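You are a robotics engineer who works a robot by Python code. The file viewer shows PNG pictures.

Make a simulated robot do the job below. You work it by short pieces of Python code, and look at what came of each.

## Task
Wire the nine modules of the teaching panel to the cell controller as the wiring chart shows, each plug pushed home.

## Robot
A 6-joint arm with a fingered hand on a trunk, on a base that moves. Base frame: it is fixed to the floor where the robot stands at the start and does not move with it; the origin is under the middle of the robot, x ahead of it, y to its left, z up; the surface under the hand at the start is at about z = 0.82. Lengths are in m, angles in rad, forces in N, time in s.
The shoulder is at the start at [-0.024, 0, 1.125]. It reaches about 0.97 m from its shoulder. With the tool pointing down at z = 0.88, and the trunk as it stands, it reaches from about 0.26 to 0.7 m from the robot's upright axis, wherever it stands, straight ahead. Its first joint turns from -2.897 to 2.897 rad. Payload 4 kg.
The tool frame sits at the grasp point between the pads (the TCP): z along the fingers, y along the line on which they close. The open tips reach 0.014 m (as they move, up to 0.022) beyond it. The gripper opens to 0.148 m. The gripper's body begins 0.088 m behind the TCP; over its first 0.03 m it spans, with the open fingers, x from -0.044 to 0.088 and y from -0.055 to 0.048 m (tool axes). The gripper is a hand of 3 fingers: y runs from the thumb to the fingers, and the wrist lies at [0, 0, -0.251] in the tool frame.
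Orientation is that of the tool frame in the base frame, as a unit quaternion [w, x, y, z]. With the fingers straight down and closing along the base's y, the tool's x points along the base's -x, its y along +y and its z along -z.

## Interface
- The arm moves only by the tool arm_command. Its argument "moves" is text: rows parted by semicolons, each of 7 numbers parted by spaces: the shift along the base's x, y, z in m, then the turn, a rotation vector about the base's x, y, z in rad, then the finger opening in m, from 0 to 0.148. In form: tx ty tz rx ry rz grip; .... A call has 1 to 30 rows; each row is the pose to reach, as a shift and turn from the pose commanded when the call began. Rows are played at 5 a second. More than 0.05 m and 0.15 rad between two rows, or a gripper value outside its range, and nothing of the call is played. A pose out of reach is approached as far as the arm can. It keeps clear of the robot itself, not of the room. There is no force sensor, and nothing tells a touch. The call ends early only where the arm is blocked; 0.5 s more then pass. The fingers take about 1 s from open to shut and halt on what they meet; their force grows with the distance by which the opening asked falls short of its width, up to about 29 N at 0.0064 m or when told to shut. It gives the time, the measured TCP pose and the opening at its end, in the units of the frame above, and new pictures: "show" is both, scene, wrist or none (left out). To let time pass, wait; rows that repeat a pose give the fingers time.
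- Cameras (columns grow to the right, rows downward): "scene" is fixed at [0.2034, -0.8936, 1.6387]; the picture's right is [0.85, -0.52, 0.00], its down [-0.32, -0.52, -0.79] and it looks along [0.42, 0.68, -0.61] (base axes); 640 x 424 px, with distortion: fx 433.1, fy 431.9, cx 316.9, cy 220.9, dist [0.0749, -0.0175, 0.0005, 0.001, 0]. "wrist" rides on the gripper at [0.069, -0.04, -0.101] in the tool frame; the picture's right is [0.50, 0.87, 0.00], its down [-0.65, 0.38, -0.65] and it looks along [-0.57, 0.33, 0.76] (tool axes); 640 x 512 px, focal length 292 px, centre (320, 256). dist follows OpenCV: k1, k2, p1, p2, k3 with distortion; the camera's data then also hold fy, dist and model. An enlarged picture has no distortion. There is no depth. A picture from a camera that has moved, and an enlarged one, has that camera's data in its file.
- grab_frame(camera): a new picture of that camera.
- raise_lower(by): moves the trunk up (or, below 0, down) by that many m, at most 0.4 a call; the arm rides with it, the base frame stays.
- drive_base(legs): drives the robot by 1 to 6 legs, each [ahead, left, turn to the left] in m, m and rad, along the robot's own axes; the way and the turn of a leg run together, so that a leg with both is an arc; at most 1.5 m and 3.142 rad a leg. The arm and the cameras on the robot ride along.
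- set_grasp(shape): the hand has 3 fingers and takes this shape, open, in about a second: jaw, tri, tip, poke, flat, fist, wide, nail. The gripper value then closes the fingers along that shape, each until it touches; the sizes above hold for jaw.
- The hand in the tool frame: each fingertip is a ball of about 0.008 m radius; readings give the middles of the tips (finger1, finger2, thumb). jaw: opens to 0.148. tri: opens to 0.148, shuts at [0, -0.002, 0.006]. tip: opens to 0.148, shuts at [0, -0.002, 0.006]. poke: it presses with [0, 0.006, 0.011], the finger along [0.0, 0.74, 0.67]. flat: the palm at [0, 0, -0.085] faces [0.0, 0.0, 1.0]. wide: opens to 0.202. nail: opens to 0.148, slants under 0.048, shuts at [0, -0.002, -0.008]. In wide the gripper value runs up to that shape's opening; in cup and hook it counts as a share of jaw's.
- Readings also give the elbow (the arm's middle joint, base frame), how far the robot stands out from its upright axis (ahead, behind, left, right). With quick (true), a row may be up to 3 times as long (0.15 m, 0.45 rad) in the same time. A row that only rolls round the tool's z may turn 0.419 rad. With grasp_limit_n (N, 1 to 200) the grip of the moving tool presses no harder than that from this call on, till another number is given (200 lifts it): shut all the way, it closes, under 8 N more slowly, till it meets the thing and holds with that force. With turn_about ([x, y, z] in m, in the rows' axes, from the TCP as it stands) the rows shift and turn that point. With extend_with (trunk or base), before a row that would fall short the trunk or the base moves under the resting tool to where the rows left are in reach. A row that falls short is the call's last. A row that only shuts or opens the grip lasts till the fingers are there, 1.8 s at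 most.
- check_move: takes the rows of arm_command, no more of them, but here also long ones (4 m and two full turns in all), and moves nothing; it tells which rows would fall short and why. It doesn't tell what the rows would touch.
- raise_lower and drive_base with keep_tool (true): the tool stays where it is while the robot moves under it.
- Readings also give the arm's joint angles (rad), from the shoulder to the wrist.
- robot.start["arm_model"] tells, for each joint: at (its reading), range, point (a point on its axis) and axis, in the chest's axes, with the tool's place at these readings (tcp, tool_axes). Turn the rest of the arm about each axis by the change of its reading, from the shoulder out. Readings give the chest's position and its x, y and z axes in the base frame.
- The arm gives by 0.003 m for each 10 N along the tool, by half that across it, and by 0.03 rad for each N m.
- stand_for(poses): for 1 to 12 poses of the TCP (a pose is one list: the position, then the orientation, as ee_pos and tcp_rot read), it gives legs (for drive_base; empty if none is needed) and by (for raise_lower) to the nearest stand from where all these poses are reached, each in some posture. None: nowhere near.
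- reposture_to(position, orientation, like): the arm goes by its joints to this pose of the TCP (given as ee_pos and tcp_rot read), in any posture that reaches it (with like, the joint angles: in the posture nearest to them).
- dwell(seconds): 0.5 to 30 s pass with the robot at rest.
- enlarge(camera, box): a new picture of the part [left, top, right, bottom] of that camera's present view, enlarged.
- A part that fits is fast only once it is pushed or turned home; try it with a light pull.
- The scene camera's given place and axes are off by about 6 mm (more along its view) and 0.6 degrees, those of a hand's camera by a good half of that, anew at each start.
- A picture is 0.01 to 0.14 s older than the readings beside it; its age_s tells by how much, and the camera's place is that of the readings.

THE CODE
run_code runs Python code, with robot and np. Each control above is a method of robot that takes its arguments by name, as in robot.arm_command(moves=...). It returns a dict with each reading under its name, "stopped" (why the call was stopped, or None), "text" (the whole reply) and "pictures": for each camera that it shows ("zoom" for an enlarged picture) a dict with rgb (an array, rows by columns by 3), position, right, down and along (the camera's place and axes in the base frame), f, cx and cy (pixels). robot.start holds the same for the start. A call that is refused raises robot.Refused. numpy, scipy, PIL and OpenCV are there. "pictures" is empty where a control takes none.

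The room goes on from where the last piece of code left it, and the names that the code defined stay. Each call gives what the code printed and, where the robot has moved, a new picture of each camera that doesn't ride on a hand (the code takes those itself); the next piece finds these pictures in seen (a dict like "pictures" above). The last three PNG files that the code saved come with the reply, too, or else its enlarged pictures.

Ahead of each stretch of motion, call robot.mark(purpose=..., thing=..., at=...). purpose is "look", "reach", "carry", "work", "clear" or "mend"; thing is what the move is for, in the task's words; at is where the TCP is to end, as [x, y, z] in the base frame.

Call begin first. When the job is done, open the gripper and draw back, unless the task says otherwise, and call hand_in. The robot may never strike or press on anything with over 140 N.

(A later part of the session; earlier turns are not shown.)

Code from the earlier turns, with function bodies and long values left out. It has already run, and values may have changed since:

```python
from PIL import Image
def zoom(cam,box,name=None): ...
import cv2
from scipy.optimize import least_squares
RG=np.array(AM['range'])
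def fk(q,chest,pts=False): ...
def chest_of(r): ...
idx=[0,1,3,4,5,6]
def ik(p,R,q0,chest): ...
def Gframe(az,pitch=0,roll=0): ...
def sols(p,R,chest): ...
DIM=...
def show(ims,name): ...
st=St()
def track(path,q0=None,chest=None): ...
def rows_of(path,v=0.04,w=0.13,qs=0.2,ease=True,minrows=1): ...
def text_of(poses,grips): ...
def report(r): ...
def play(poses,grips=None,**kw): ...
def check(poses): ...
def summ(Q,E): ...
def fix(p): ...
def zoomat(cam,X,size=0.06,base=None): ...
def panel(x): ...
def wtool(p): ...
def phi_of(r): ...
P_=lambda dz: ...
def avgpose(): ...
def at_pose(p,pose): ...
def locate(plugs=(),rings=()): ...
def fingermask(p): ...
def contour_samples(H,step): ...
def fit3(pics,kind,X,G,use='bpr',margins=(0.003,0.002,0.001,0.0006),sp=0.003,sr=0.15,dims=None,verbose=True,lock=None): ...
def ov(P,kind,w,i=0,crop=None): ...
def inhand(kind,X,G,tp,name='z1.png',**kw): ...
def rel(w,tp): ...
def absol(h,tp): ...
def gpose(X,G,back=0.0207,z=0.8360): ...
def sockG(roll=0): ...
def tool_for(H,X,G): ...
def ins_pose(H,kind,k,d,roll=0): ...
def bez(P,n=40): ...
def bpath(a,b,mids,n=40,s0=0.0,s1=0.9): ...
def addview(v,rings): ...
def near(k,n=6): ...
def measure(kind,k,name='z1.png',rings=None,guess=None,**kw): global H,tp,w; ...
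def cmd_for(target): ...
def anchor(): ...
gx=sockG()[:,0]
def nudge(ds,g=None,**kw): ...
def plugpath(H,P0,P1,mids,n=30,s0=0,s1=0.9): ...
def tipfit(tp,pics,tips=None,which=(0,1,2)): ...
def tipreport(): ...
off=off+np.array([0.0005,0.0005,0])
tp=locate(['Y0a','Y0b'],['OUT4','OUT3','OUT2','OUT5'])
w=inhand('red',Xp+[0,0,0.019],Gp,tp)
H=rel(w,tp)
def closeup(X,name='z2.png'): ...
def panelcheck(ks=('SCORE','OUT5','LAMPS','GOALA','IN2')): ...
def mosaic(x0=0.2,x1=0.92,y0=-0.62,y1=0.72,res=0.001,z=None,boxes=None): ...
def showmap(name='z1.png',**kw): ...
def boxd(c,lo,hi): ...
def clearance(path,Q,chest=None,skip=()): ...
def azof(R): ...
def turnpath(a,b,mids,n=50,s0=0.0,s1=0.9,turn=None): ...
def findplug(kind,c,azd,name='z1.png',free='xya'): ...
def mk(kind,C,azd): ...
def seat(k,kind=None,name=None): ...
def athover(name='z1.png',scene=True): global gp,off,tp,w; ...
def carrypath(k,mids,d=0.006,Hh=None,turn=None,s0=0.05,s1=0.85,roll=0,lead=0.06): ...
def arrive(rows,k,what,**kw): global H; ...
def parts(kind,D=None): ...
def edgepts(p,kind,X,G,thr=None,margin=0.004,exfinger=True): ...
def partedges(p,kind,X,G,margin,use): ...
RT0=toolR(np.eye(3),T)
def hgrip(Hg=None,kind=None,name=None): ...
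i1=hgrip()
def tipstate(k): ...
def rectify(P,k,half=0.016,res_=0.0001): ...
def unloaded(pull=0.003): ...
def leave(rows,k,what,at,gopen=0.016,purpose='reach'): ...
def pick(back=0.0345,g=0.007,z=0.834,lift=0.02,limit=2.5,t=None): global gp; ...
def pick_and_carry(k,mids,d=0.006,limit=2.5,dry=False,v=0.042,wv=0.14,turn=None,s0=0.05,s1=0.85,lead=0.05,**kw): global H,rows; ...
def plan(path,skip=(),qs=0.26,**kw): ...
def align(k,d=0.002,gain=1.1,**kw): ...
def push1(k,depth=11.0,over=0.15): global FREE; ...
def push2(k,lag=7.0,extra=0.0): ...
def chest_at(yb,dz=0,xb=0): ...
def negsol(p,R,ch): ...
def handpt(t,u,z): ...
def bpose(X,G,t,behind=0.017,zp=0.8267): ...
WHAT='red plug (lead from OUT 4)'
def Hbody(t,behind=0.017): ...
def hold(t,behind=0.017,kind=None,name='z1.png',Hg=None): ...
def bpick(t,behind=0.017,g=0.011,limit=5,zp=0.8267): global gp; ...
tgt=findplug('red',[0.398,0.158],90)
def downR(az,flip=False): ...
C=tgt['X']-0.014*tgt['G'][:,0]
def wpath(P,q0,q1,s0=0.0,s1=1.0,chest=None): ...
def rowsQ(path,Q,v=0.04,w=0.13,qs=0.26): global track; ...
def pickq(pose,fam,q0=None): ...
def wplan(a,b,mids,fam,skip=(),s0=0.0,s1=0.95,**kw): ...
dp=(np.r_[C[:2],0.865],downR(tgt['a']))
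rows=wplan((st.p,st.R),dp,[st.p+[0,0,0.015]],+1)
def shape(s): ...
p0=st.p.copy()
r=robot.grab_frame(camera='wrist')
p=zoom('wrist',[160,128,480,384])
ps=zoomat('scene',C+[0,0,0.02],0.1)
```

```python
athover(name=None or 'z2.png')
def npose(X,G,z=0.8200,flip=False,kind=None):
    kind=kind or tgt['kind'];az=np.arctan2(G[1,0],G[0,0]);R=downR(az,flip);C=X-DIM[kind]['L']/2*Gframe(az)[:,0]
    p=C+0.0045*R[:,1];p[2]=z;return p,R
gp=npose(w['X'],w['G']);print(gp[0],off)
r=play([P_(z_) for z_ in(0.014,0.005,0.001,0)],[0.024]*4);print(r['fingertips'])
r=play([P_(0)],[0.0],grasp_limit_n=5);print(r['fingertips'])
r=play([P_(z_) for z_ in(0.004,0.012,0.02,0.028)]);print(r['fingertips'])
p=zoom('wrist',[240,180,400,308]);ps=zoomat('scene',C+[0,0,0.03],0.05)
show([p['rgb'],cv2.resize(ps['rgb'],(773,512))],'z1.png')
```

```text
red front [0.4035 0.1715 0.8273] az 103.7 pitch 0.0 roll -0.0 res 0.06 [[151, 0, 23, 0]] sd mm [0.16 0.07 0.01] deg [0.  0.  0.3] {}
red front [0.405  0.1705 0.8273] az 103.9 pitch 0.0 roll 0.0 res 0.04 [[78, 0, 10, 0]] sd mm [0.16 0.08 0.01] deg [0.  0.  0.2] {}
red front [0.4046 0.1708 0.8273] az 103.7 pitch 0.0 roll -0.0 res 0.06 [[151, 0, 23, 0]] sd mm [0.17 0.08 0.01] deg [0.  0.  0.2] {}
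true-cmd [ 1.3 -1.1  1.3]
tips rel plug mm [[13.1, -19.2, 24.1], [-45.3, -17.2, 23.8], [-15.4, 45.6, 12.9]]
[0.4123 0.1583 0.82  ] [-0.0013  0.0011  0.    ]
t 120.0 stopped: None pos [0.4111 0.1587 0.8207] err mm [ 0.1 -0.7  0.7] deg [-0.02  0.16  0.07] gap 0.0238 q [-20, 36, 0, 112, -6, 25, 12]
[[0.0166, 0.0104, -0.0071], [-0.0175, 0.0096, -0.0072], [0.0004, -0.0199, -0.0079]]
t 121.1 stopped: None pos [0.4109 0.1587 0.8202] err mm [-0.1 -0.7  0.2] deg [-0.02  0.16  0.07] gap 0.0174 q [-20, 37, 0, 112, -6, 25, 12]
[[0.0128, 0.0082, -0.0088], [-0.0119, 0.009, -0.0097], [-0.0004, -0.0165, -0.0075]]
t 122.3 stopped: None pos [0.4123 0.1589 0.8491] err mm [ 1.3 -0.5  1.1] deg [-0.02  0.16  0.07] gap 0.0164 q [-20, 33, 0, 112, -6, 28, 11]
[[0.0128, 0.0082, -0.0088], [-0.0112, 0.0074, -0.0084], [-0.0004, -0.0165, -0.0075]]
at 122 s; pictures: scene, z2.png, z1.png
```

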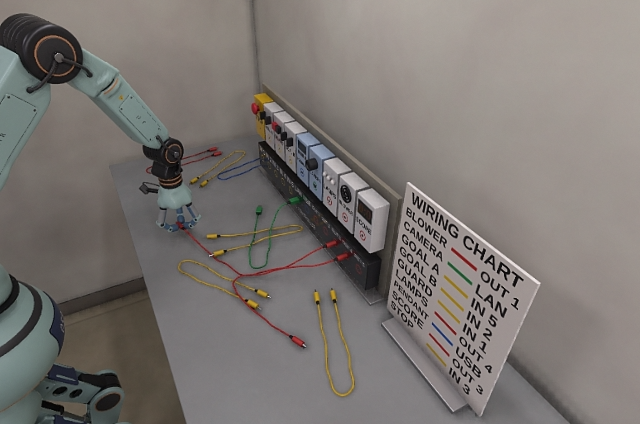

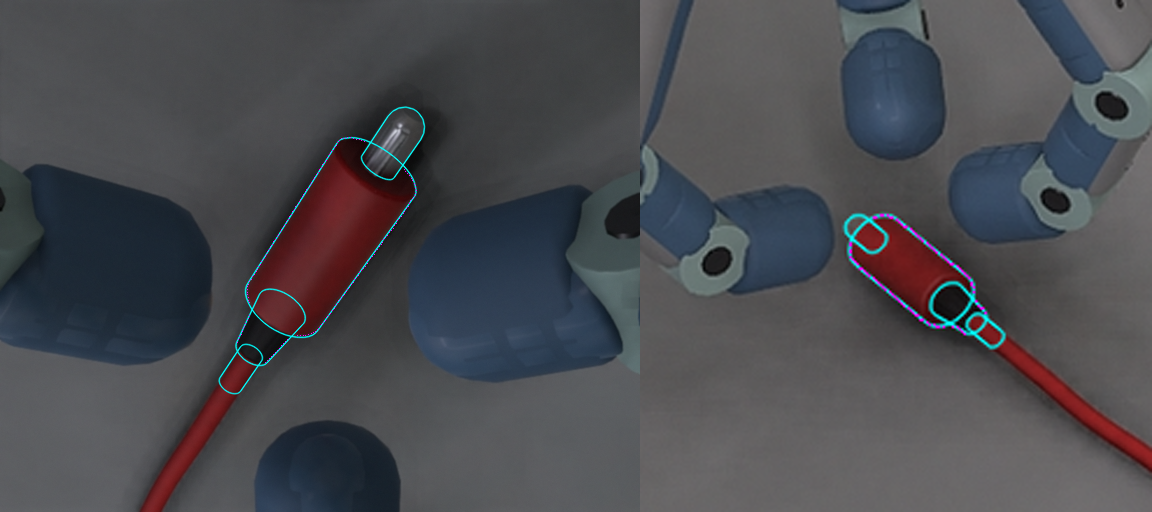

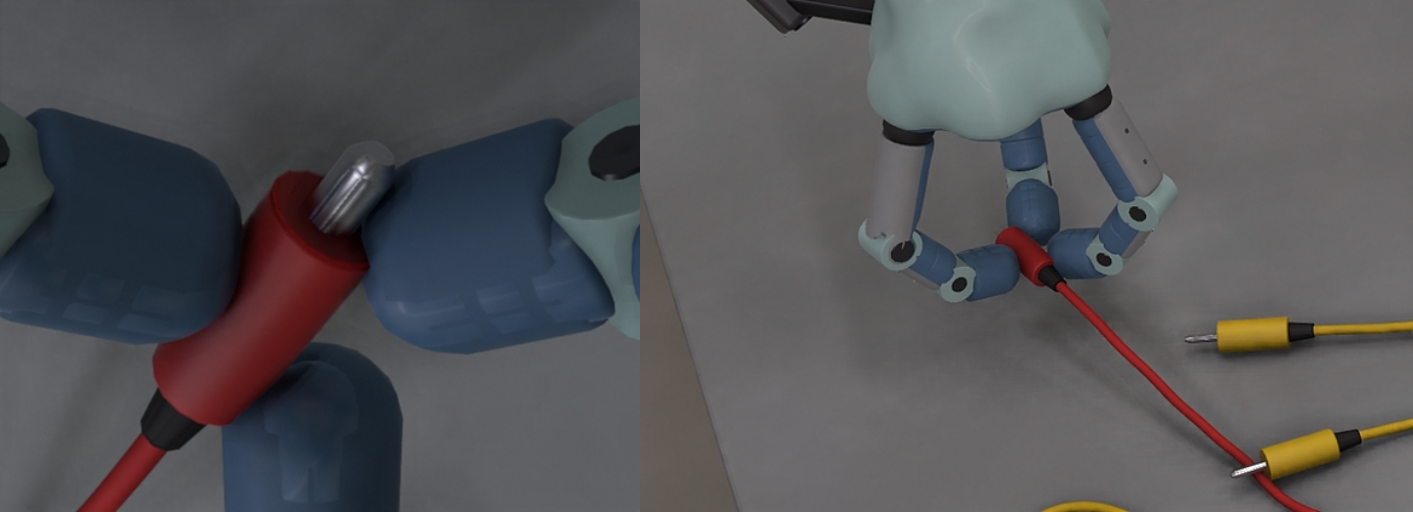

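```python
def nhold(Hg=None,name='z1.png',kind=None,scene=True):
    global tp,w,H
    kind=kind or tgt['kind'];tp=avgpose()
    Hg=Hg or (np.array([DIM[kind]['L']/2,-0.0045,-0.008]),np.diag([1.,-1,-1]))
    X,G=absol(Hg,tp)
    p=zoomat('wrist',X-0.012*G[:,0],0.065);ps=zoomat('scene',X);Pw,Ps=at_pose(p,tp),fix(ps)
    w=fit3([Pw,Ps] if scene else [Pw],kind,X,G,use='bpr',margins=(0.005,0.004,0.003,0.002,0.001,0.0006),sr=0.25);H=rel(w,tp)
    show([ov(Pw,kind,w,0)]+([ov(Ps,kind,w,1,80)] if scene else []),name)
    Cc=H[0]-DIM[kind]['L']/2*H[1][:,0]
    print('centre in tool mm',np.round(Cc*1000,1),'axis',np.round(H[1][:,0],2),'tips',np.round(np.array(st.r['fingertips'])*1000,1).tolist())
nhold()
Xs=np.array([0.619,-0.087,0.8272]);dn=npose(Xs,Gframe(np.radians(-8)),z=0.822)
a=(st.p,st.R);b=(dn[0]+[0,0,0.02],dn[1])
path=turnpath(a,b,[a[0]+[-0.07,-0.03,0.03],[0.33,0.02,1.05],[0.50,-0.08,1.05],b[0]+[-0.01,0,0.07]],s0=0.1,s1=0.85,n=60)
rows=plan(path,v=0.042,w=0.16)
```

```text
red front [0.405  0.1702 0.8556] az 103.2 pitch 3.4 roll 0.1 res 0.08 [[65, 22, 15, 0], [17, 1, 5, 0]] sd mm [0.14 0.13 0.22] deg [0.  0.5 0.3] {}
centre in tool mm [-1.4 -4.2 -5.9] axis [ 1.    0.01 -0.06] tips [[12.8, 8.2, -8.8], [-11.2, 7.4, -8.4], [-0.4, -16.5, -7.5]]
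q start [-20, 33, 0, 112, -6, 28, 11] end [8, 52, 0, 69, 1, 51, 89] min|q6| 27 limit margin 24 ikerr 0.0000
clear {'panel': (0.02, 'cam', 1.0), 'knobs': (0.035, 'wrist', 1.0), 'plugs': (0.046, 'knuckle', 1.0)}
17 rows
at 122 s; pictures: z1.png
```

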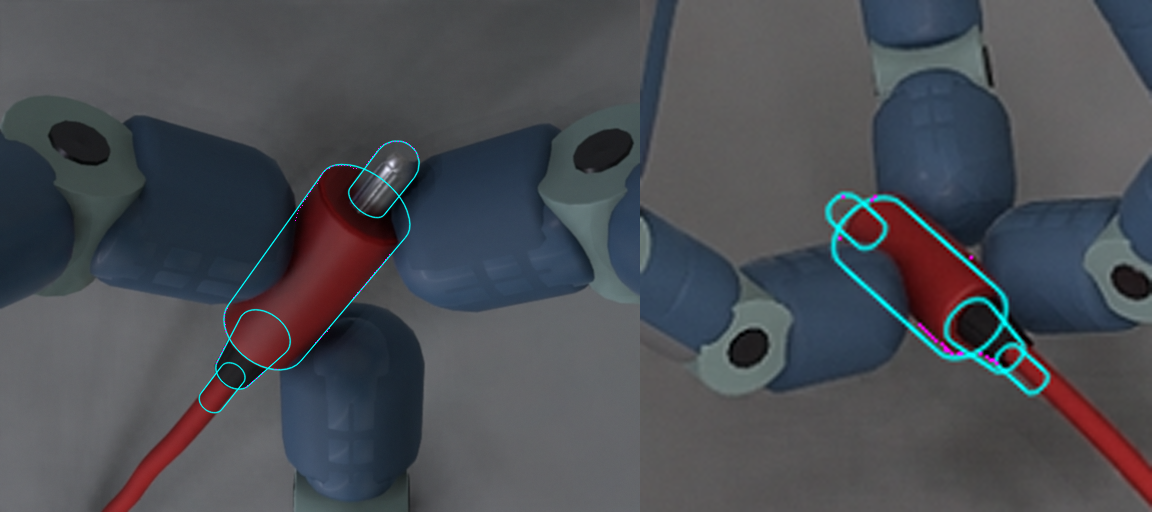

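```python
def tooledge(kind=None):
    kind=kind or tgt['kind'];P=wtool(zoom('wrist',[250,190,385,298]))
    w_=fit3([P],kind,H[0],H[1],use='bpr',margins=(0.003,0.002,0.001,0.0006),sr=0.25,verbose=False,lock=[1])
    Cc=w_['X']-DIM[kind]['L']/2*w_['G'][:,0];print('centre in tool (y fixed)',np.round(Cc*1000,1),'axis',np.round(w_['G'][:,0],2),[len(e) for e in w_['E'][0]]);return ov(P,kind,w_,0)
i0=tooledge()
robot.mark(purpose='carry',thing=WHAT+': bring it in front of LAMPS',at=[float(x) for x in dn[0]])
print([np.round(p_,3).tolist() for p_,_ in rows[:7]])
r=play(rows[:5]);print(r['fingertips']);i1=tooledge();show([i0,i1],'z1.png')
```

```text
centre in tool (y fixed) [-1.5 -4.2 -5.8] axis [ 1.    0.01 -0.06] [66, 23, 15, 0]
[[0.396, 0.151, 0.858], [0.378, 0.128, 0.886], [0.371, 0.103, 0.914], [0.374, 0.079, 0.938], [0.382, 0.057, 0.957], [0.394, 0.036, 0.971], [0.409, 0.017, 0.982]]
Traceback (most recent call last):
  File "code108", line 8, in <module>
    r=play(rows[:5]);print(r['fingertips']);i1=tooledge();show([i0,i1],'z1.png')
  File "code12", line 52, in play
    r=robot.arm_command(moves=text_of(P,Gs),**kw);st.r=r;st.g=Gs[-1]
Refused: row 3 steps farther than a row can; nothing moved
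at 122 s; pictures: scene, 1262_zoom.png
```

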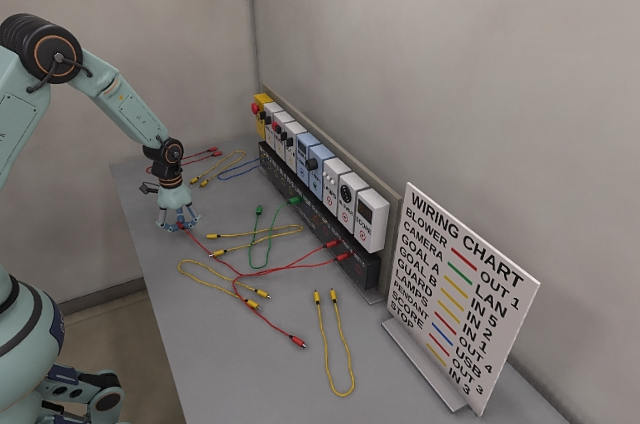

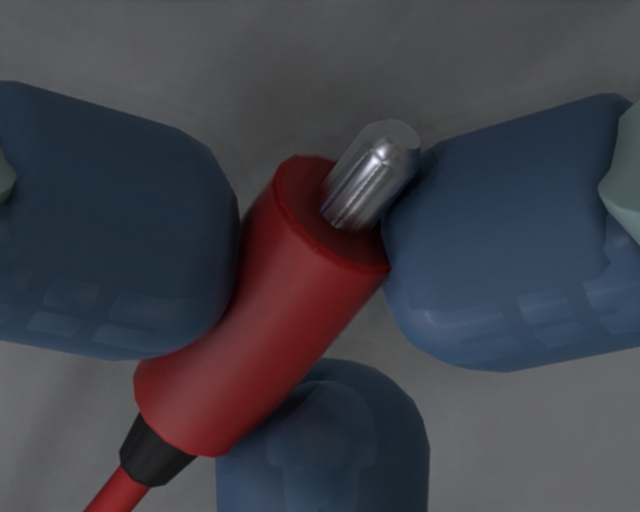

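```python
path=turnpath(a,b,[a[0]+[-0.10,-0.01,0.0],[0.30,0.03,1.02],[0.50,-0.08,1.06],b[0]+[-0.01,0,0.07]],s0=0.03,s1=0.88,n=60)
rows=plan(path,v=0.042,w=0.142)
print([np.round(p_,3).tolist() for p_,_ in rows[:7]])
r=play(rows[:4]);print(r['fingertips']);i1=tooledge();show([i0,i1],'z1.png')
```

```text
q start [-20, 33, 0, 112, -6, 28, 11] end [8, 52, 0, 69, 1, 51, 89] min|q6| 25 limit margin 20 ikerr 0.0000
clear {'panel': (0.02, 'cam', 1.0), 'knobs': (0.035, 'wrist', 1.0), 'plugs': (0.046, 'knuckle', 1.0)}
17 rows
[[0.391, 0.155, 0.851], [0.364, 0.138, 0.87], [0.354, 0.117, 0.892], [0.353, 0.095, 0.914], [0.36, 0.073, 0.934], [0.372, 0.051, 0.951], [0.388, 0.03, 0.964]]
t 123.8 stopped: None pos [0.3537 0.0958 0.9134] err mm [ 0.6  0.7 -0.7] deg [ 0.07 -0.09 -0.09] gap 0.0167 q [-14, 17, 0, 127, -4, 28, 29]
[[0.0128, 0.0082, -0.0088], [-0.0125, 0.0078, -0.0088], [0.0004, -0.0178, -0.0095]]
centre in tool (y fixed) [-1.9 -4.3 -5.3] axis [ 1.    0.02 -0.08] [66, 26, 14, 0]
at 124 s; pictures: scene, z1.png
```

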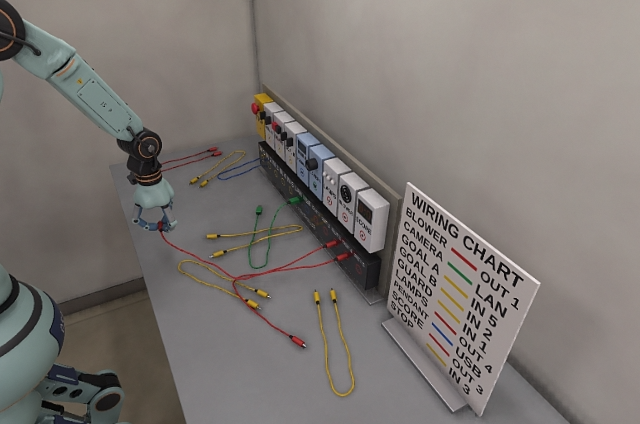

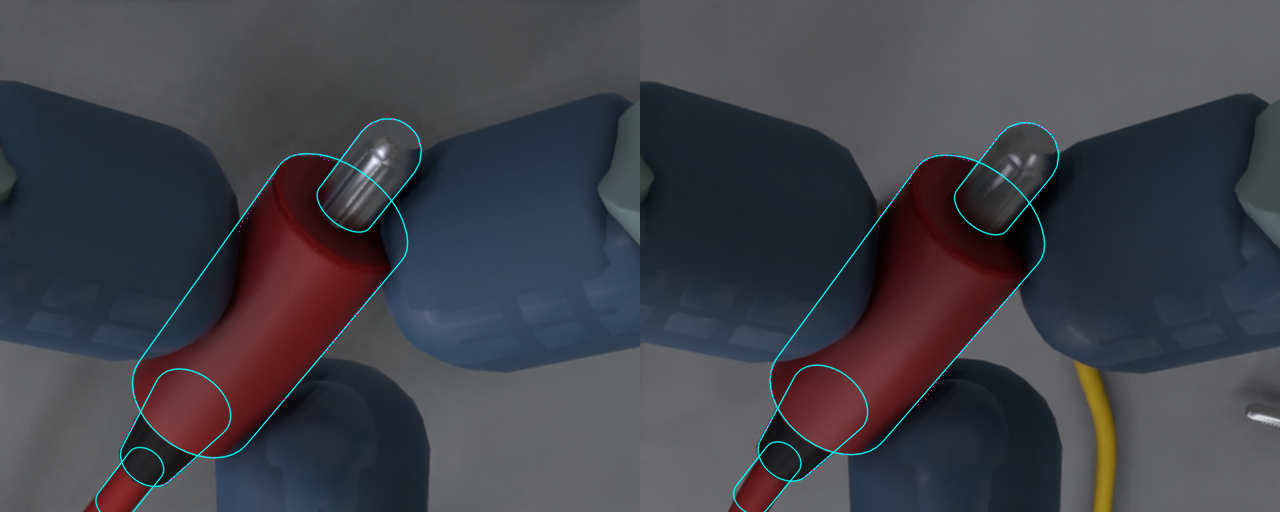

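```python
r=play(rows[4:]+[(dn[0]+[0,0,0.008],dn[1]),(dn[0]+[0,0,0.001],dn[1])]);print(r['fingertips']);i1=tooledge()
robot.mark(purpose='clear',thing=WHAT,at=[float(x) for x in dn[0]+[0,0,0.04]])
r=play([(dn[0]+[0,0,z_],dn[1]) for z_ in(0.001,0.001,0.008,0.025,0.04)],[0.024,0.028,0.03,0.03,0.03],grasp_limit_n=200);print(r['fingertips'])
ps=zoomat('scene',Xs,0.16);show([i1,cv2.resize(ps['rgb'],(773,512))],'z1.png')
```

```text
t 128.2 stopped: None pos [ 0.6032 -0.0893  0.824 ] err mm [-1.3  0.2  1. ] deg [-0.22  0.13 -0.02] gap 0.0163 q [8, 54, 0, 69, 1, 50, 89]
[[0.0128, 0.0082, -0.0088], [-0.0135, 0.006, -0.0074], [0.0004, -0.0178, -0.0095]]
centre in tool (y fixed) [-1.7 -4.4 -4.9] axis [ 1.    0.02 -0.08] [64, 25, 15, 0]
t 130.4 stopped: None pos [ 0.603  -0.0879  0.8632] err mm [-1.5  1.6  1.2] deg [-0.22  0.13 -0.02] gap 0.0295 q [8, 50, 0, 70, 1, 53, 89]
[[0.0206, 0.0109, -0.0073], [-0.0199, 0.0108, -0.0076], [0.0005, -0.0232, -0.0088]]
at 130 s; pictures: scene, z1.png
```

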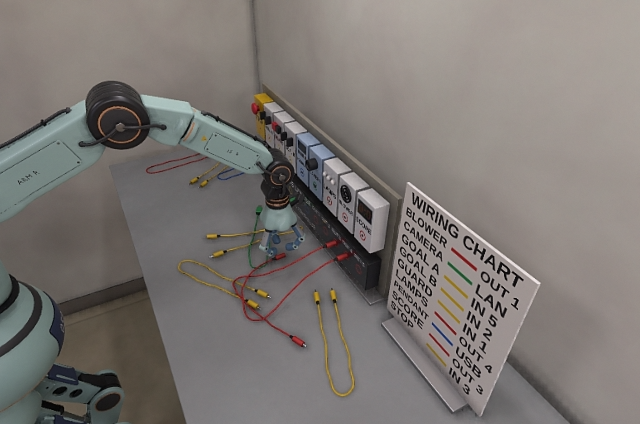

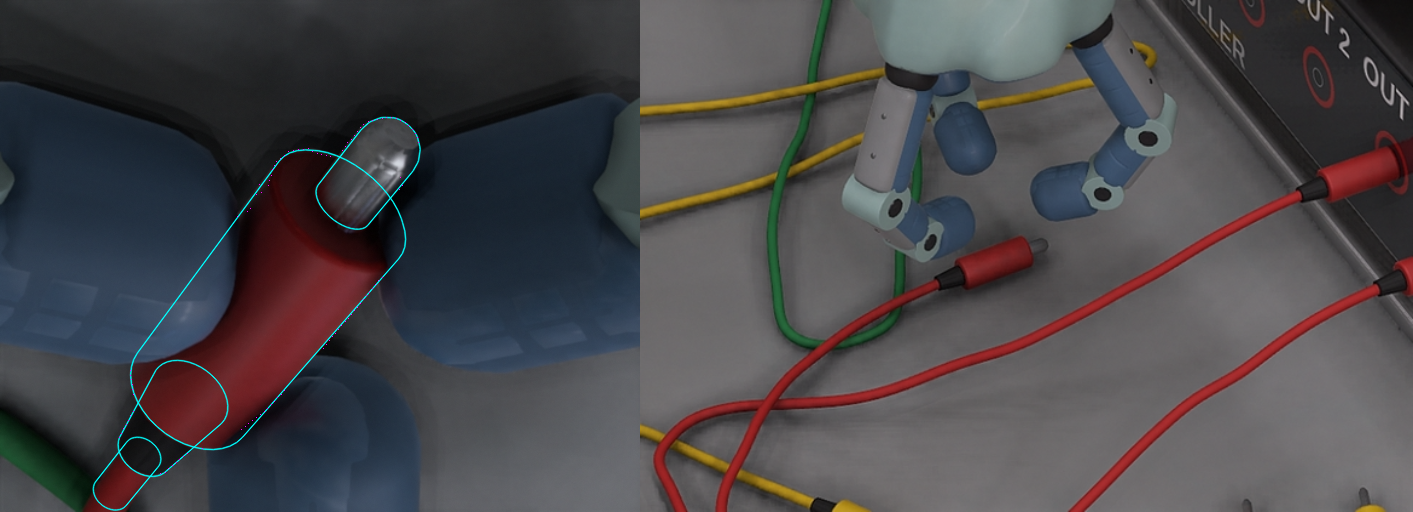

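```python
tgt=findplug('red',[0.603,-0.085],-10,name='z3.png')
gp=gpose(tgt['X'],tgt['G'],back=0.0345,z=0.834);hov=(gp[0]+[0,0,0.017],gp[1])
rows=wplan((st.p,st.R),hov,[st.p+[0,0,0.02],hov[0]+[0,0,0.035]],-1)
print(check(rows).split('\n')[0])
robot.mark(purpose='reach',thing=WHAT,at=[float(x) for x in gp[0]])
shape('jaw')
n=len(rows);gs=[max(0.016,0.148-0.035*(i+1)) for i in range(n)]
r=play(rows,gs);print(r['fingertips'])
athover()
showmap('z2.png',y0=-0.55,y1=0.3,x0=0.25,x1=0.8)
```

```text
red front [ 0.62   -0.0844  0.8273] az -2.3 pitch -0.0 roll 0.0 res 0.04 [[93, 0, 23, 0]] sd mm [0.1  0.1  0.01] deg [0.  0.  0.3] {}
q start [8, 51, 0, 69, 1, 53, 89] end [10, 44, 0, 119, -10, -47, 63] min|q6| 1 limit margin 28 ikerr 0.0000
clear {'panel': (0.02, 'cam', 0.0), 'knobs': (0.035, 'wrist', 0.0), 'plugs': (0.046, 'knuckle', 0.0), 'table': (0.044, 'palm', 1.0)}
11 rows
every row is in reach
t 131.3 stopped: None pos [ 0.6035 -0.0879  0.8633] err mm [-1.   1.6  1.3] deg [-0.22  0.13 -0.02] gap 0.1435 q [8, 50, 0, 69, 1, 53, 89]
[[0.0696, 0.0404, 0.0065], [-0.07, 0.04, 0.0062], [-0.0001, -0.0814, 0.0062]]
t 134.0 stopped: None pos [ 0.5867 -0.0836  0.851 ] err mm [ 1.1 -0.6  0. ] deg [ 0.09  0.04 -0.03] gap 0.017 q [10, 44, 0, 119, -10, -47, 64]
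[[0.0061, 0.0024, 0.0023], [-0.007, 0.0021, 0.0005], [0.0, -0.0098, 0.0022]]
red front [ 0.6184 -0.0838  0.8273] az -3.0 pitch -0.0 roll -0.0 res 0.06 [[55, 0, 0, 0]] sd mm [0.15 0.17 0.01] deg [0.  0.  1.5] {}
red front [ 0.62   -0.0844  0.8273] az -2.0 pitch -0.0 roll -0.0 res 0.04 [[70, 0, 0, 0]] sd mm [0.12 0.12 0.01] deg [0.  0.  0.5] {}
red front [ 0.6198 -0.0842  0.8273] az -3.1 pitch -0.0 roll -0.0 res 0.06 [[55, 0, 1, 0]] sd mm [0.16 0.11 0.01] deg [0.  0.  0.6] {}
true-cmd [ 1.6 -0.5  0.8]
tips rel plug mm [[-27.0, -0.0, 28.7], [-34.9, -6.4, 20.1], [-33.6, 7.4, 19.3]]
at 134 s; pictures: scene, z3.png, z1.png, z2.png
```

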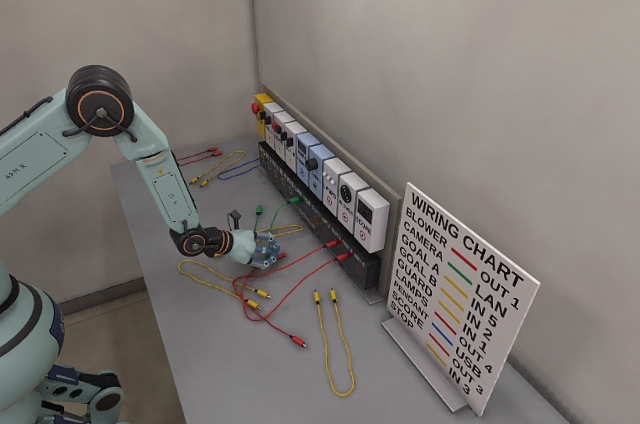

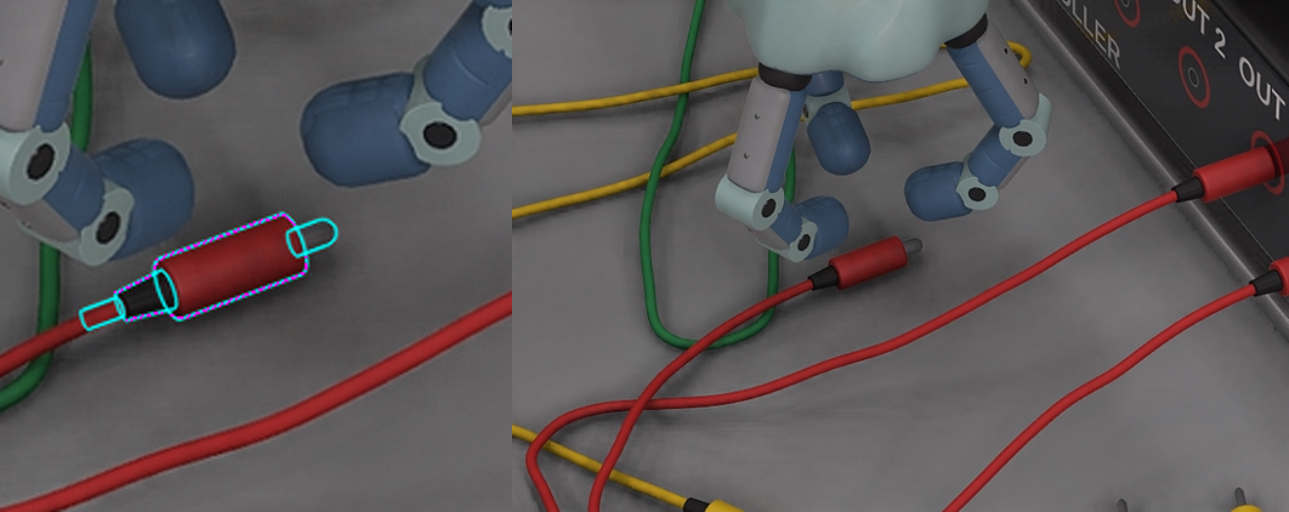

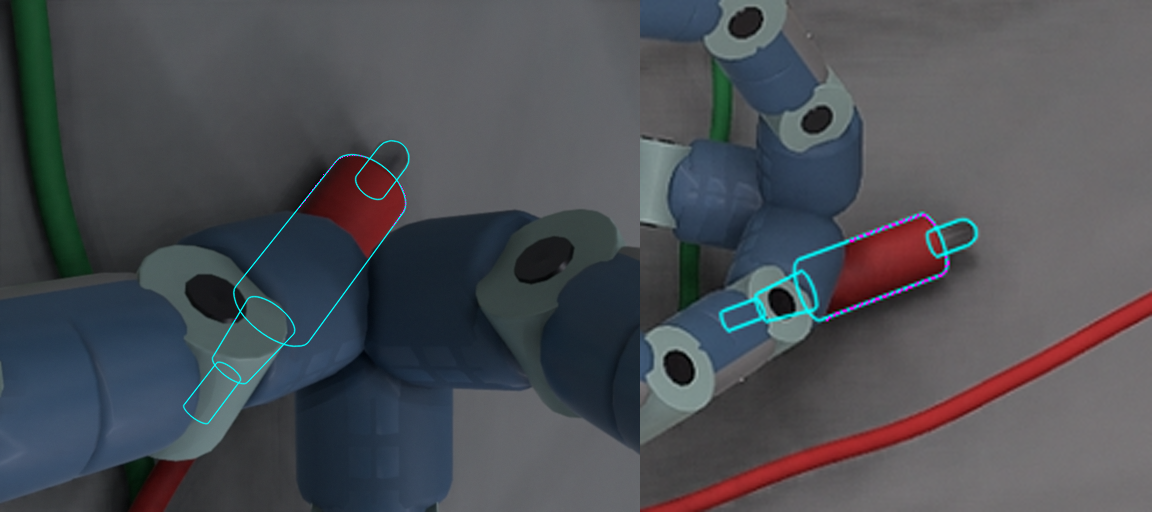

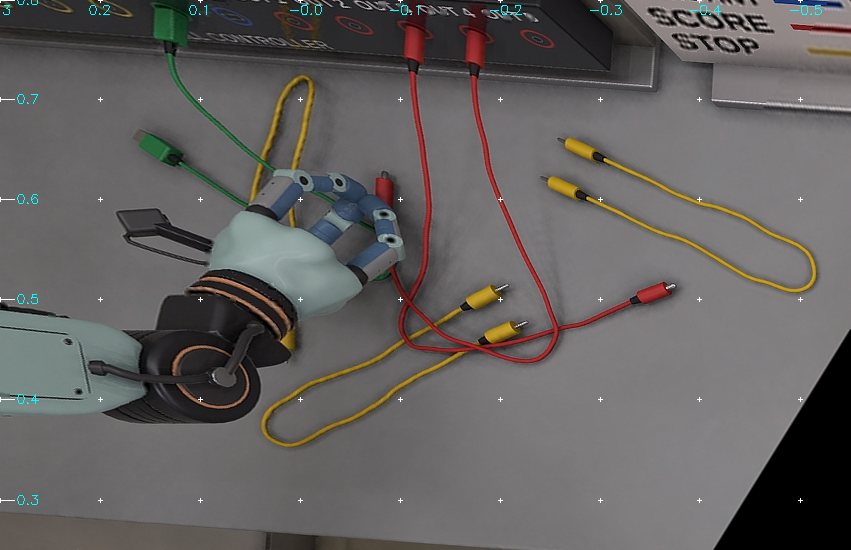

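```python
print(robot.check_move(moves='0 0 0 0 0 0 0.016')['text'])
p=zoom('wrist',[250,190,385,298]);Image.fromarray(p['rgb']).save('z1.png')
for r_,p_,R_ in st.log[-16:]: print('%.1f'%r_['time'],r_['finger_gap'],np.round(np.linalg.norm(np.array(r_['fingertips'])[:,:2]-[0,-0.0008],axis=1)*1000,1),np.round(np.array(r_['fingertips'])[:,2]*1000,1))
```

```text
every row is in reach
fingertips at the last pose, as now bent (base frame): [[0.591, -0.082, 0.855], [0.583, -0.088, 0.846], [0.585, -0.074, 0.846]]
103.7 0.0084 [ 7.9 11.5 10.8] [3.7 4.9 4.1]
104.8 0.0094 [ 6.  12.3 10.8] [3.3 5.3 4.1]
105.1 0.0089 [ 6.  12.3 10.8] [4.6 5.3 4.1]
105.9 0.007 [7.5 9.7 9.8] [3.9 3.9 5.3]
110.2 0.0228 [20.1 20.1 19. ] [5.9 6.  6. ]
111.9 0.0195 [11.2 15.4 12.4] [2.8 4.2 3.8]
113.4 0.0152 [13.5 14.4 13.5] [4.9 5.2 4.8]
115.8 0.0301 [23.8 23.1 22.8] [6.1 6.1 6. ]
118.3 0.0651 [34.4 33.8 46.1] [-5.1 -4.8  6.2]
120.0 0.0238 [20.  20.4 19.1] [-7.1 -7.2 -7.9]
121.1 0.0174 [15.6 15.4 15.7] [-8.8 -9.7 -7.5]
122.3 0.0164 [15.6 13.9 15.7] [-8.8 -8.4 -7.5]
123.8 0.0167 [15.6 15.2 17. ] [-8.8 -8.8 -9.5]
128.2 0.0163 [15.6 15.1 17. ] [-8.8 -7.4 -9.5]
130.4 0.0295 [23.7 23.  22.4] [-7.3 -7.6 -8.8]
134.0 0.017 [6.9 7.6 9. ] [2.3 0.5 2.2]
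at 134 s; pictures: scene, z1.png
```

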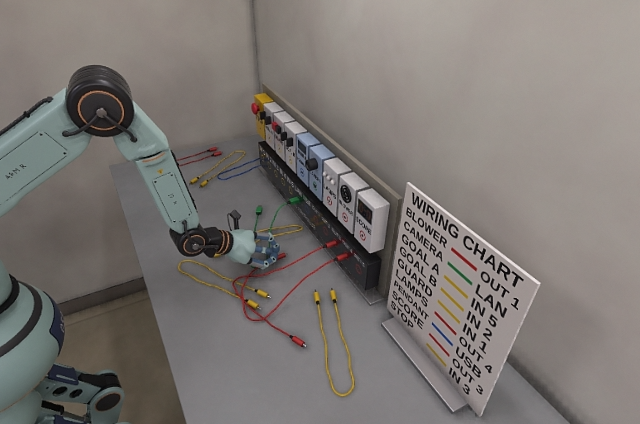

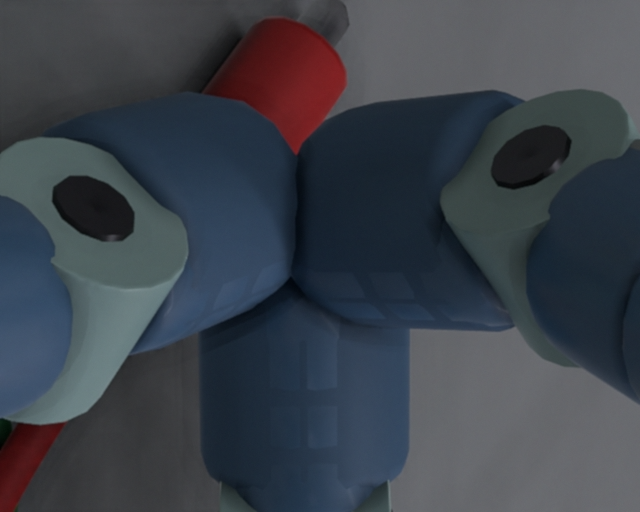

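```python
gp=gpose(w['X'],Gframe(w['a']),back=0.0345,z=0.834)
r=play([P_(0.016),P_(0.0145)],[0.0195,0.0195]);print(r['fingertips'])
athover()
```

```text
t 134.7 stopped: None pos [ 0.5837 -0.0833  0.8488] err mm [ 0.  -1.4  0.3] deg [0.16 0.2  0.32] gap 0.019 q [10, 45, 0, 119, -9, -48, 63]
[[0.0151, 0.0084, 0.0062], [-0.016, 0.0088, 0.0056], [0.0002, -0.0179, 0.0064]]
red front [ 0.6188 -0.0841  0.8273] az -1.1 pitch -0.0 roll -0.0 res 0.04 [[121, 0, 20, 0]] sd mm [0.14 0.08 0.01] deg [0.  0.  0.2] {}
red front [ 0.62   -0.0844  0.8273] az -2.2 pitch -0.0 roll -0.0 res 0.04 [[75, 0, 0, 0]] sd mm [0.11 0.11 0.01] deg [0.  0.  0.5] {}
red front [ 0.6198 -0.0844  0.8273] az -1.1 pitch -0.0 roll -0.0 res 0.04 [[121, 0, 20, 0]] sd mm [0.13 0.08 0.01] deg [0.  0.  0.2] {}
true-cmd [ 0.7 -0.7  0.4]
tips rel plug mm [[-20.6, 0.9, 32.5], [-36.6, -14.5, 10.7], [-34.6, 16.7, 10.9]]
at 135 s; pictures: scene, z1.png
```

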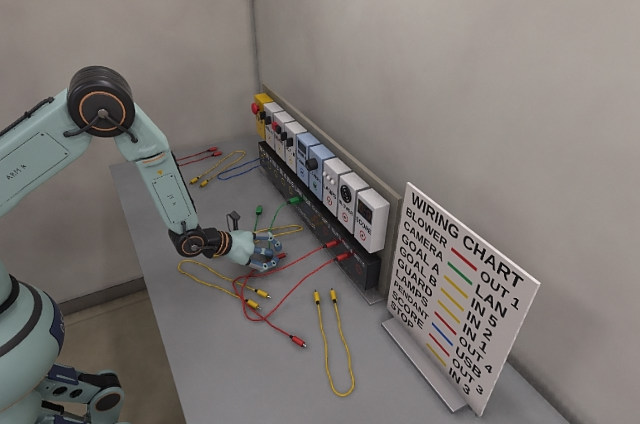

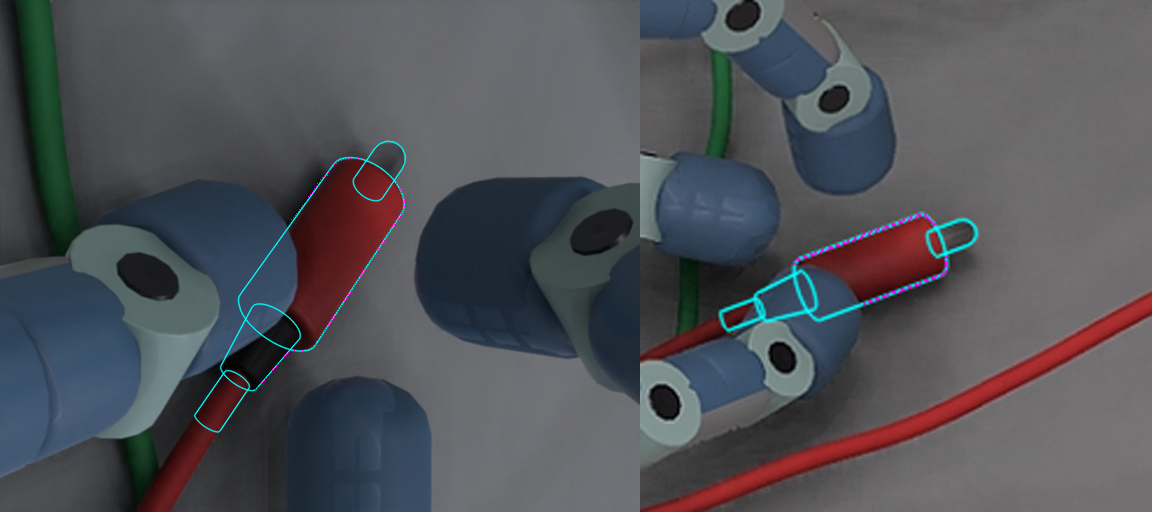

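```python
e=pick_and_carry('LAMPS',[[0.595,-0.11,0.99]])
```

```text
q start [11, 44, 0, 119, -12, -47, 64] end [14, 30, 0, 103, -29, -19, 84] min|q6| 19 limit margin 26 ikerr 0.0000
clear {'panel': (0.028, 'tips', 1.0), 'knobs': (0.052, 'knuckle', 1.0), 'table': (0.047, 'palm', 0.0)}
7 rows
every row is in reach
t 136.2 stopped: None pos [ 0.5853 -0.082   0.8355] err mm [0.7 1.  1.5] deg [ 0.09  0.04 -0.  ] gap 0.0162 q [11, 47, 0, 118, -12, -49, 64]
[[0.0106, 0.0063, 0.0038], [-0.011, 0.0064, 0.004], [-0.0003, -0.012, 0.0047]]
t 138.5 stopped: None pos [ 0.6733 -0.1356  1.0153] err mm [-2.1  0.7 -0.7] deg [-0.1   0.06 -0.03] gap 0.007 q [14, 30, 0, 103, -29, -19, 84]
[[0.0095, 0.0063, 0.0068], [-0.0097, 0.0055, 0.0059], [0.0002, -0.012, 0.005]]
true [ 0.6737 -0.1361  1.0164] true-cmd mm [-1.64  0.17  0.38] [-0.13  0.05 -0.04] 4
red front [ 0.7161 -0.1386  1.0063] az 6.3 pitch 19.4 roll -1.9 res 0.21 [[8, 30, 2, 0], [5, 12, 0, 0]] sd mm [0.18 0.15 0.17] deg [0.  1.3 0.9] {}
tips rel plug mm [[-23.3, 3.4, 25.0], [-38.9, -3.2, 15.9], [-36.0, 16.8, 15.9]]
TIP rel socket mm [-1.65  2.33  3.73] front gap 10.28 roll,pitch(down+),yaw [ -0.1 -19.5  10.2]
at 138 s; pictures: scene, z1.png
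```

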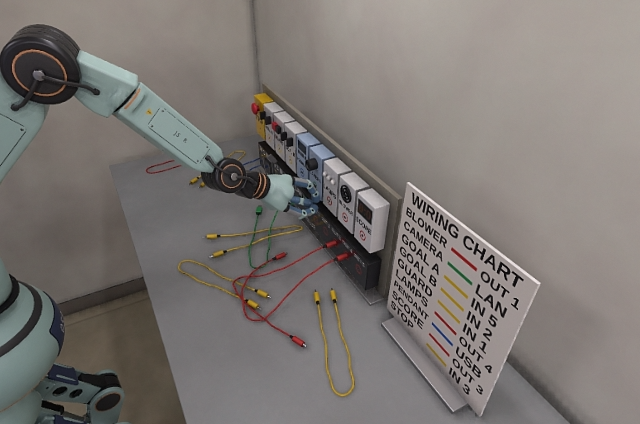

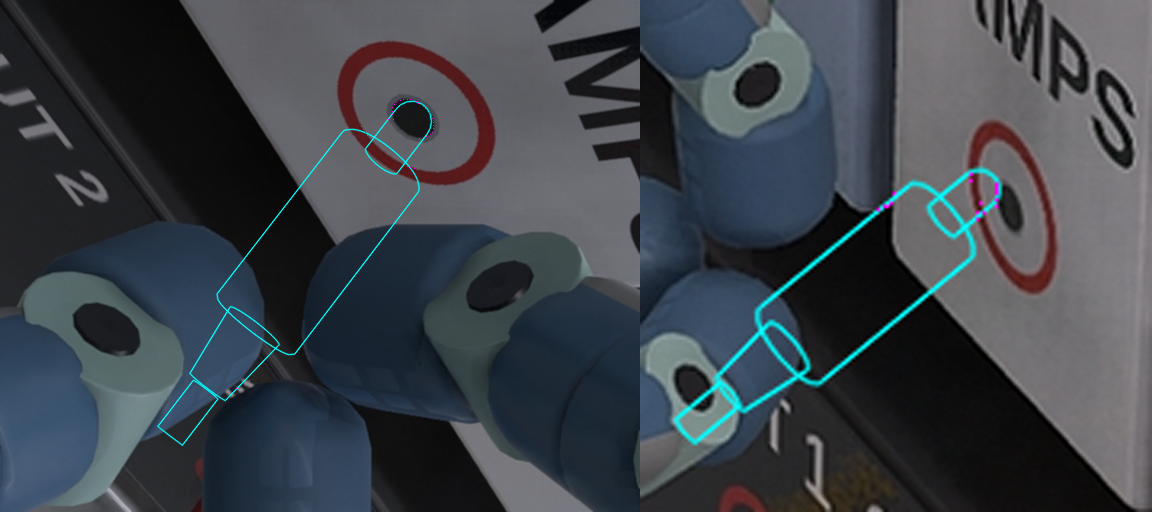

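```python
for r_,p_,R_ in st.log:
    if 55<r_['time']<104 or r_['time']>134:
        t_=np.array(r_['fingertips']);th=t_@RT0.T*1000
        print('%.1f'%r_['time'],'z cmd %.4f meas %.4f'%(p_[2],r_['ee_pos'][2]),r_['finger_gap'],'r',np.round(np.linalg.norm(t_[:,:2]-[0,-0.0008],axis=1)*1000,1),'spacing %.1f'%np.linalg.norm(th[1]-th[2]),'pair',np.round((th[1]+th[2])/2,1),'top',np.round(th[0],1))
old=w['X'].copy()
tgt=findplug('red',[0.606,-0.084],-2,name='z1.png')
```

```text
55.1 z cmd 0.9500 meas 0.9507 0.0173 r [16.5 17.  14.9] spacing 27.7 pair [-0.2 -0.3 -9.9] top [13.7  0.3 10.2]
60.0 z cmd 0.8460 meas 0.8465 0.0175 r [16.5 17.  14.9] spacing 27.7 pair [-0.2 -0.3 -9.9] top [13.7  0.3 10.2]
60.7 z cmd 0.8350 meas 0.8373 0.0172 r [16.5 16.4 14.2] spacing 26.7 pair [ 0.1 -0.6 -9.6] top [13.7  0.3 10.2]
61.6 z cmd 0.8310 meas 0.8365 0.0157 r [16.5 15.1 12.1] spacing 24.8 pair [ 1.4 -1.2 -8.1] top [13.7  0.3 10.2]
63.9 z cmd 0.8540 meas 0.8540 0.0095 r [ 9.1 10.7 10. ] spacing 19.1 pair [ 1.5  0.  -6.3] top [8.4 0.4 4.8]
65.2 z cmd 0.9039 meas 0.9055 0.0096 r [ 9.1 10.7 10. ] spacing 19.1 pair [ 1.5  0.  -6.3] top [8.4 0.4 4.8]
66.3 z cmd 0.9021 meas 0.9026 0.0097 r [ 9.1 10.3 10. ] spacing 17.9 pair [ 0.9  0.6 -6.9] top [8.4 0.4 4.8]
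66.8 z cmd 0.9036 meas 0.9027 0.0097 r [ 7.1  9.6 10. ] spacing 17.9 pair [ 1.4  0.6 -6.3] top [6.4 0.  3.7]
68.0 z cmd 0.9069 meas 0.9057 0.0101 r [ 7.1 11.8 10. ] spacing 19.6 pair [ 1.  -0.2 -6.9] top [6.4 0.  3.7]
68.6 z cmd 0.9069 meas 0.9061 0.0102 r [ 7.1 11.8 10. ] spacing 19.6 pair [ 1.  -0.2 -6.9] top [6.4 0.  3.7]
69.0 z cmd 0.9069 meas 0.9058 0.0103 r [ 7.1 11.8 10. ] spacing 19.6 pair [ 1.  -0.2 -6.9] top [6.4 0.  3.7]
69.8 z cmd 0.9069 meas 0.9061 0.0089 r [ 7.1 12.   8.9] spacing 19.5 pair [ 2.3 -1.4 -6.2] top [6.4 0.  3.7]
70.4 z cmd 0.9069 meas 0.9065 0.0081 r [9.2 9.2 8.9] spacing 16.5 pair [ 1.3  0.1 -6. ] top [9.  0.6 4.5]
75.0 z cmd 0.8500 meas 0.8496 0.0166 r [16.1 15.6 15.5] spacing 27.7 pair [ 0.7  0.4 -9.6] top [13.1  0.8 10.1]
77.3 z cmd 0.8580 meas 0.8582 0.0081 r [ 8.7 12.   8.9] spacing 18.5 pair [ 1.5 -0.9 -7.3] top [ 7.7 -0.9  4.6]
81.5 z cmd 0.9061 meas 0.9058 0.0065 r [11.6 12.5 10.7] spacing 20.4 pair [ 2.1 -0.5 -8.5] top [11.3  0.2  5.9]
84.8 z cmd 0.8500 meas 0.8498 0.0154 r [16.7 16.6 15. ] spacing 27.7 pair [  0.8  -0.2 -10.2] top [14.5  0.3  9.9]
86.2 z cmd 0.8340 meas 0.8360 0.0102 r [10.1 12.3  9. ] spacing 18.6 pair [ 1.1 -1.  -7.4] top [ 8.5 -0.1  5.9]
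87.2 z cmd 0.8580 meas 0.8583 0.0097 r [10.1 11.7  9.6] spacing 19.0 pair [ 1.2 -0.4 -7.1] top [ 8.5 -0.1  5.9]
90.4 z cmd 0.9061 meas 0.9063 0.0088 r [ 7.1 11.9  9.6] spacing 18.7 pair [ 1.2 -0.2 -7.8] top [ 7.  -0.2  3.4]
91.7 z cmd 0.9048 meas 0.9049 0.0089 r [ 7.9 11.7  9.6] spacing 18.1 pair [ 0.8  0.2 -7.8] top [ 7.2 -0.7  4. ]
92.8 z cmd 0.9085 meas 0.9079 0.0083 r [ 5.7 11.7  8.3] spacing 17.2 pair [ 0.8 -0.9 -7.2] top [ 5.3 -0.6  2.7]
93.7 z cmd 0.9085 meas 0.9097 0.0079 r [7.5 9.3 8.8] spacing 15.8 pair [ 1.2  0.3 -6.7] top [ 7.2 -0.5  3.5]
97.3 z cmd 0.8520 meas 0.8515 0.0164 r [15.7 16.1 15. ] spacing 27.0 pair [  0.6   0.1 -10.2] top [14.1  0.4  9. ]
98.7 z cmd 0.8340 meas 0.8366 0.0085 r [10.  12.7  9.6] spacing 20.2 pair [ 1.3 -1.1 -7. ] top [ 9.2 -0.9  5.3]
101.8 z cmd 0.9061 meas 0.9065 0.0076 r [ 8.6 10.4 10.8] spacing 18.9 pair [ 1.2  0.4 -7.1] top [ 9.4 -0.5  3.5]
102.5 z cmd 0.9035 meas 0.9047 0.0076 r [ 8.6 10.4 10.8] spacing 18.9 pair [ 1.2  0.4 -7.1] top [ 9.4 -0.5  3.5]
103.7 z cmd 0.9035 meas 0.9046 0.0084 r [ 7.9 11.5 10.8] spacing 19.8 pair [ 0.6 -0.1 -7.1] top [7.3 0.2 4.2]
134.7 z cmd 0.8485 meas 0.8488 0.019 r [17.7 18.7 17.1] spacing 31.2 pair [ -0.1  -0.  -10.9] top [14.8  0.3 10.9]
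136.2 z cmd 0.8340 meas 0.8355 0.0162 r [12.8 13.1 11.2] spacing 21.3 pair [ 0.1 -0.4 -7.6] top [10.  -0.2  8.1]
138.5 z cmd 1.0160 meas 1.0153 0.007 r [11.9 11.6 11.2] spacing 20.1 pair [ 1.3  0.4 -7.8] top [12.  -0.7  5.6]
red front [ 0.6211 -0.0827  0.8273] az 1.1 pitch -0.0 roll -0.0 res 0.05 [[92, 0, 22, 0]] sd mm [0.1  0.09 0.01] deg [0.  0.  0.3] {}
at 138 s; pictures: z1.png
```

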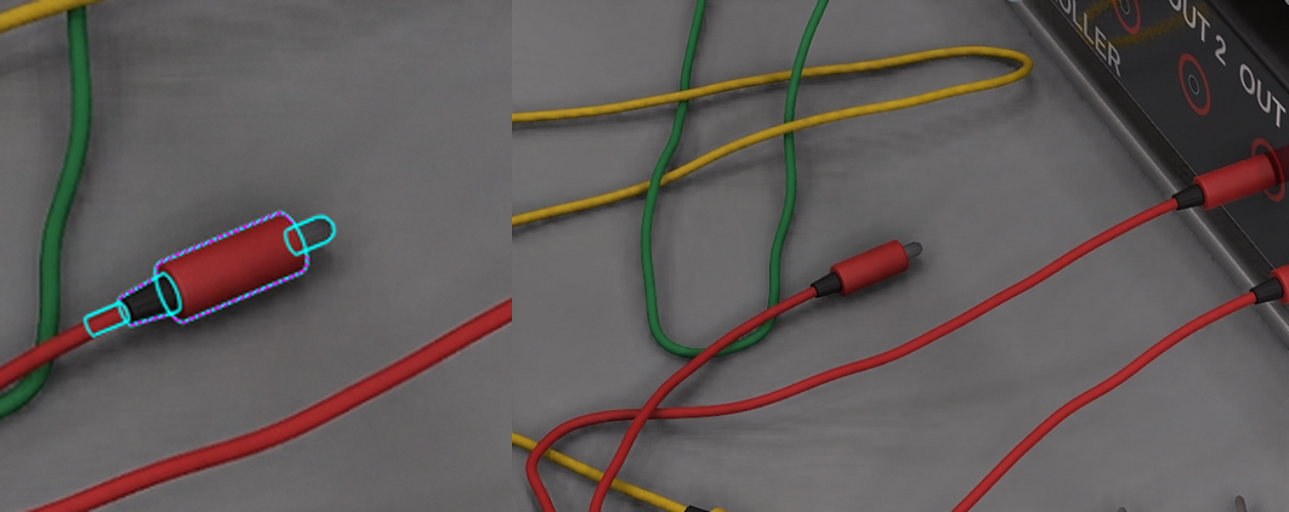

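```python
gp=gpose(tgt['X'],tgt['G'],back=0.0345,z=0.834);hov=(gp[0]+[0,0,0.015],gp[1])
a=(st.p,st.R);rows=plan(turnpath(a,hov,[a[0]-0.05*gx,hov[0]+[0,-0.01,0.08]],s0=0.1,s1=0.85))
robot.mark(purpose='mend',thing=WHAT+': the pinch missed, grip it again',at=[float(x) for x in gp[0]])
r=play(rows,[0.013]*len(rows));print(r['fingertips'])
athover()
```

```text
q start [14, 30, 0, 103, -29, -19, 84] end [12, 45, 0, 118, -16, -47, 65] min|q6| 19 limit margin 28 ikerr 0.0000
clear {'panel': (0.028, 'tips', 0.0), 'knobs': (0.052, 'knuckle', 0.0), 'table': (0.042, 'palm', 1.0)}
7 rows
t 140.2 stopped: None pos [ 0.587  -0.0836  0.8496] err mm [ 0.3 -0.2  0.6] deg [ 0.   -0.06  0.04] gap 0.013 q [12, 45, 0, 118, -16, -47, 65]
[[0.0131, 0.0065, 0.0057], [-0.0132, 0.0082, 0.0056], [-0.0003, -0.0158, 0.0064]]
red front [ 0.6194 -0.0818  0.8273] az 1.9 pitch -0.0 roll -0.0 res 0.03 [[110, 0, 20, 0]] sd mm [0.14 0.07 0.01] deg [0.  0.  0.2] {}
red front [ 0.6211 -0.0827  0.8273] az 1.3 pitch -0.0 roll -0.0 res 0.03 [[53, 0, 0, 0]] sd mm [0.13 0.14 0.01] deg [0.  0.  0.9] {}
red front [ 0.6209 -0.0825  0.8273] az 2.0 pitch -0.0 roll -0.0 res 0.04 [[110, 0, 20, 0]] sd mm [0.13 0.07 0.01] deg [0.  0.  0.2] {}
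true-cmd [1.2 0.2 2.2]
tips rel plug mm [[-20.2, 1.2, 32.9], [-32.7, -13.3, 14.7], [-32.1, 14.0, 13.6]]
at 140 s; pictures: scene, z1.png
```

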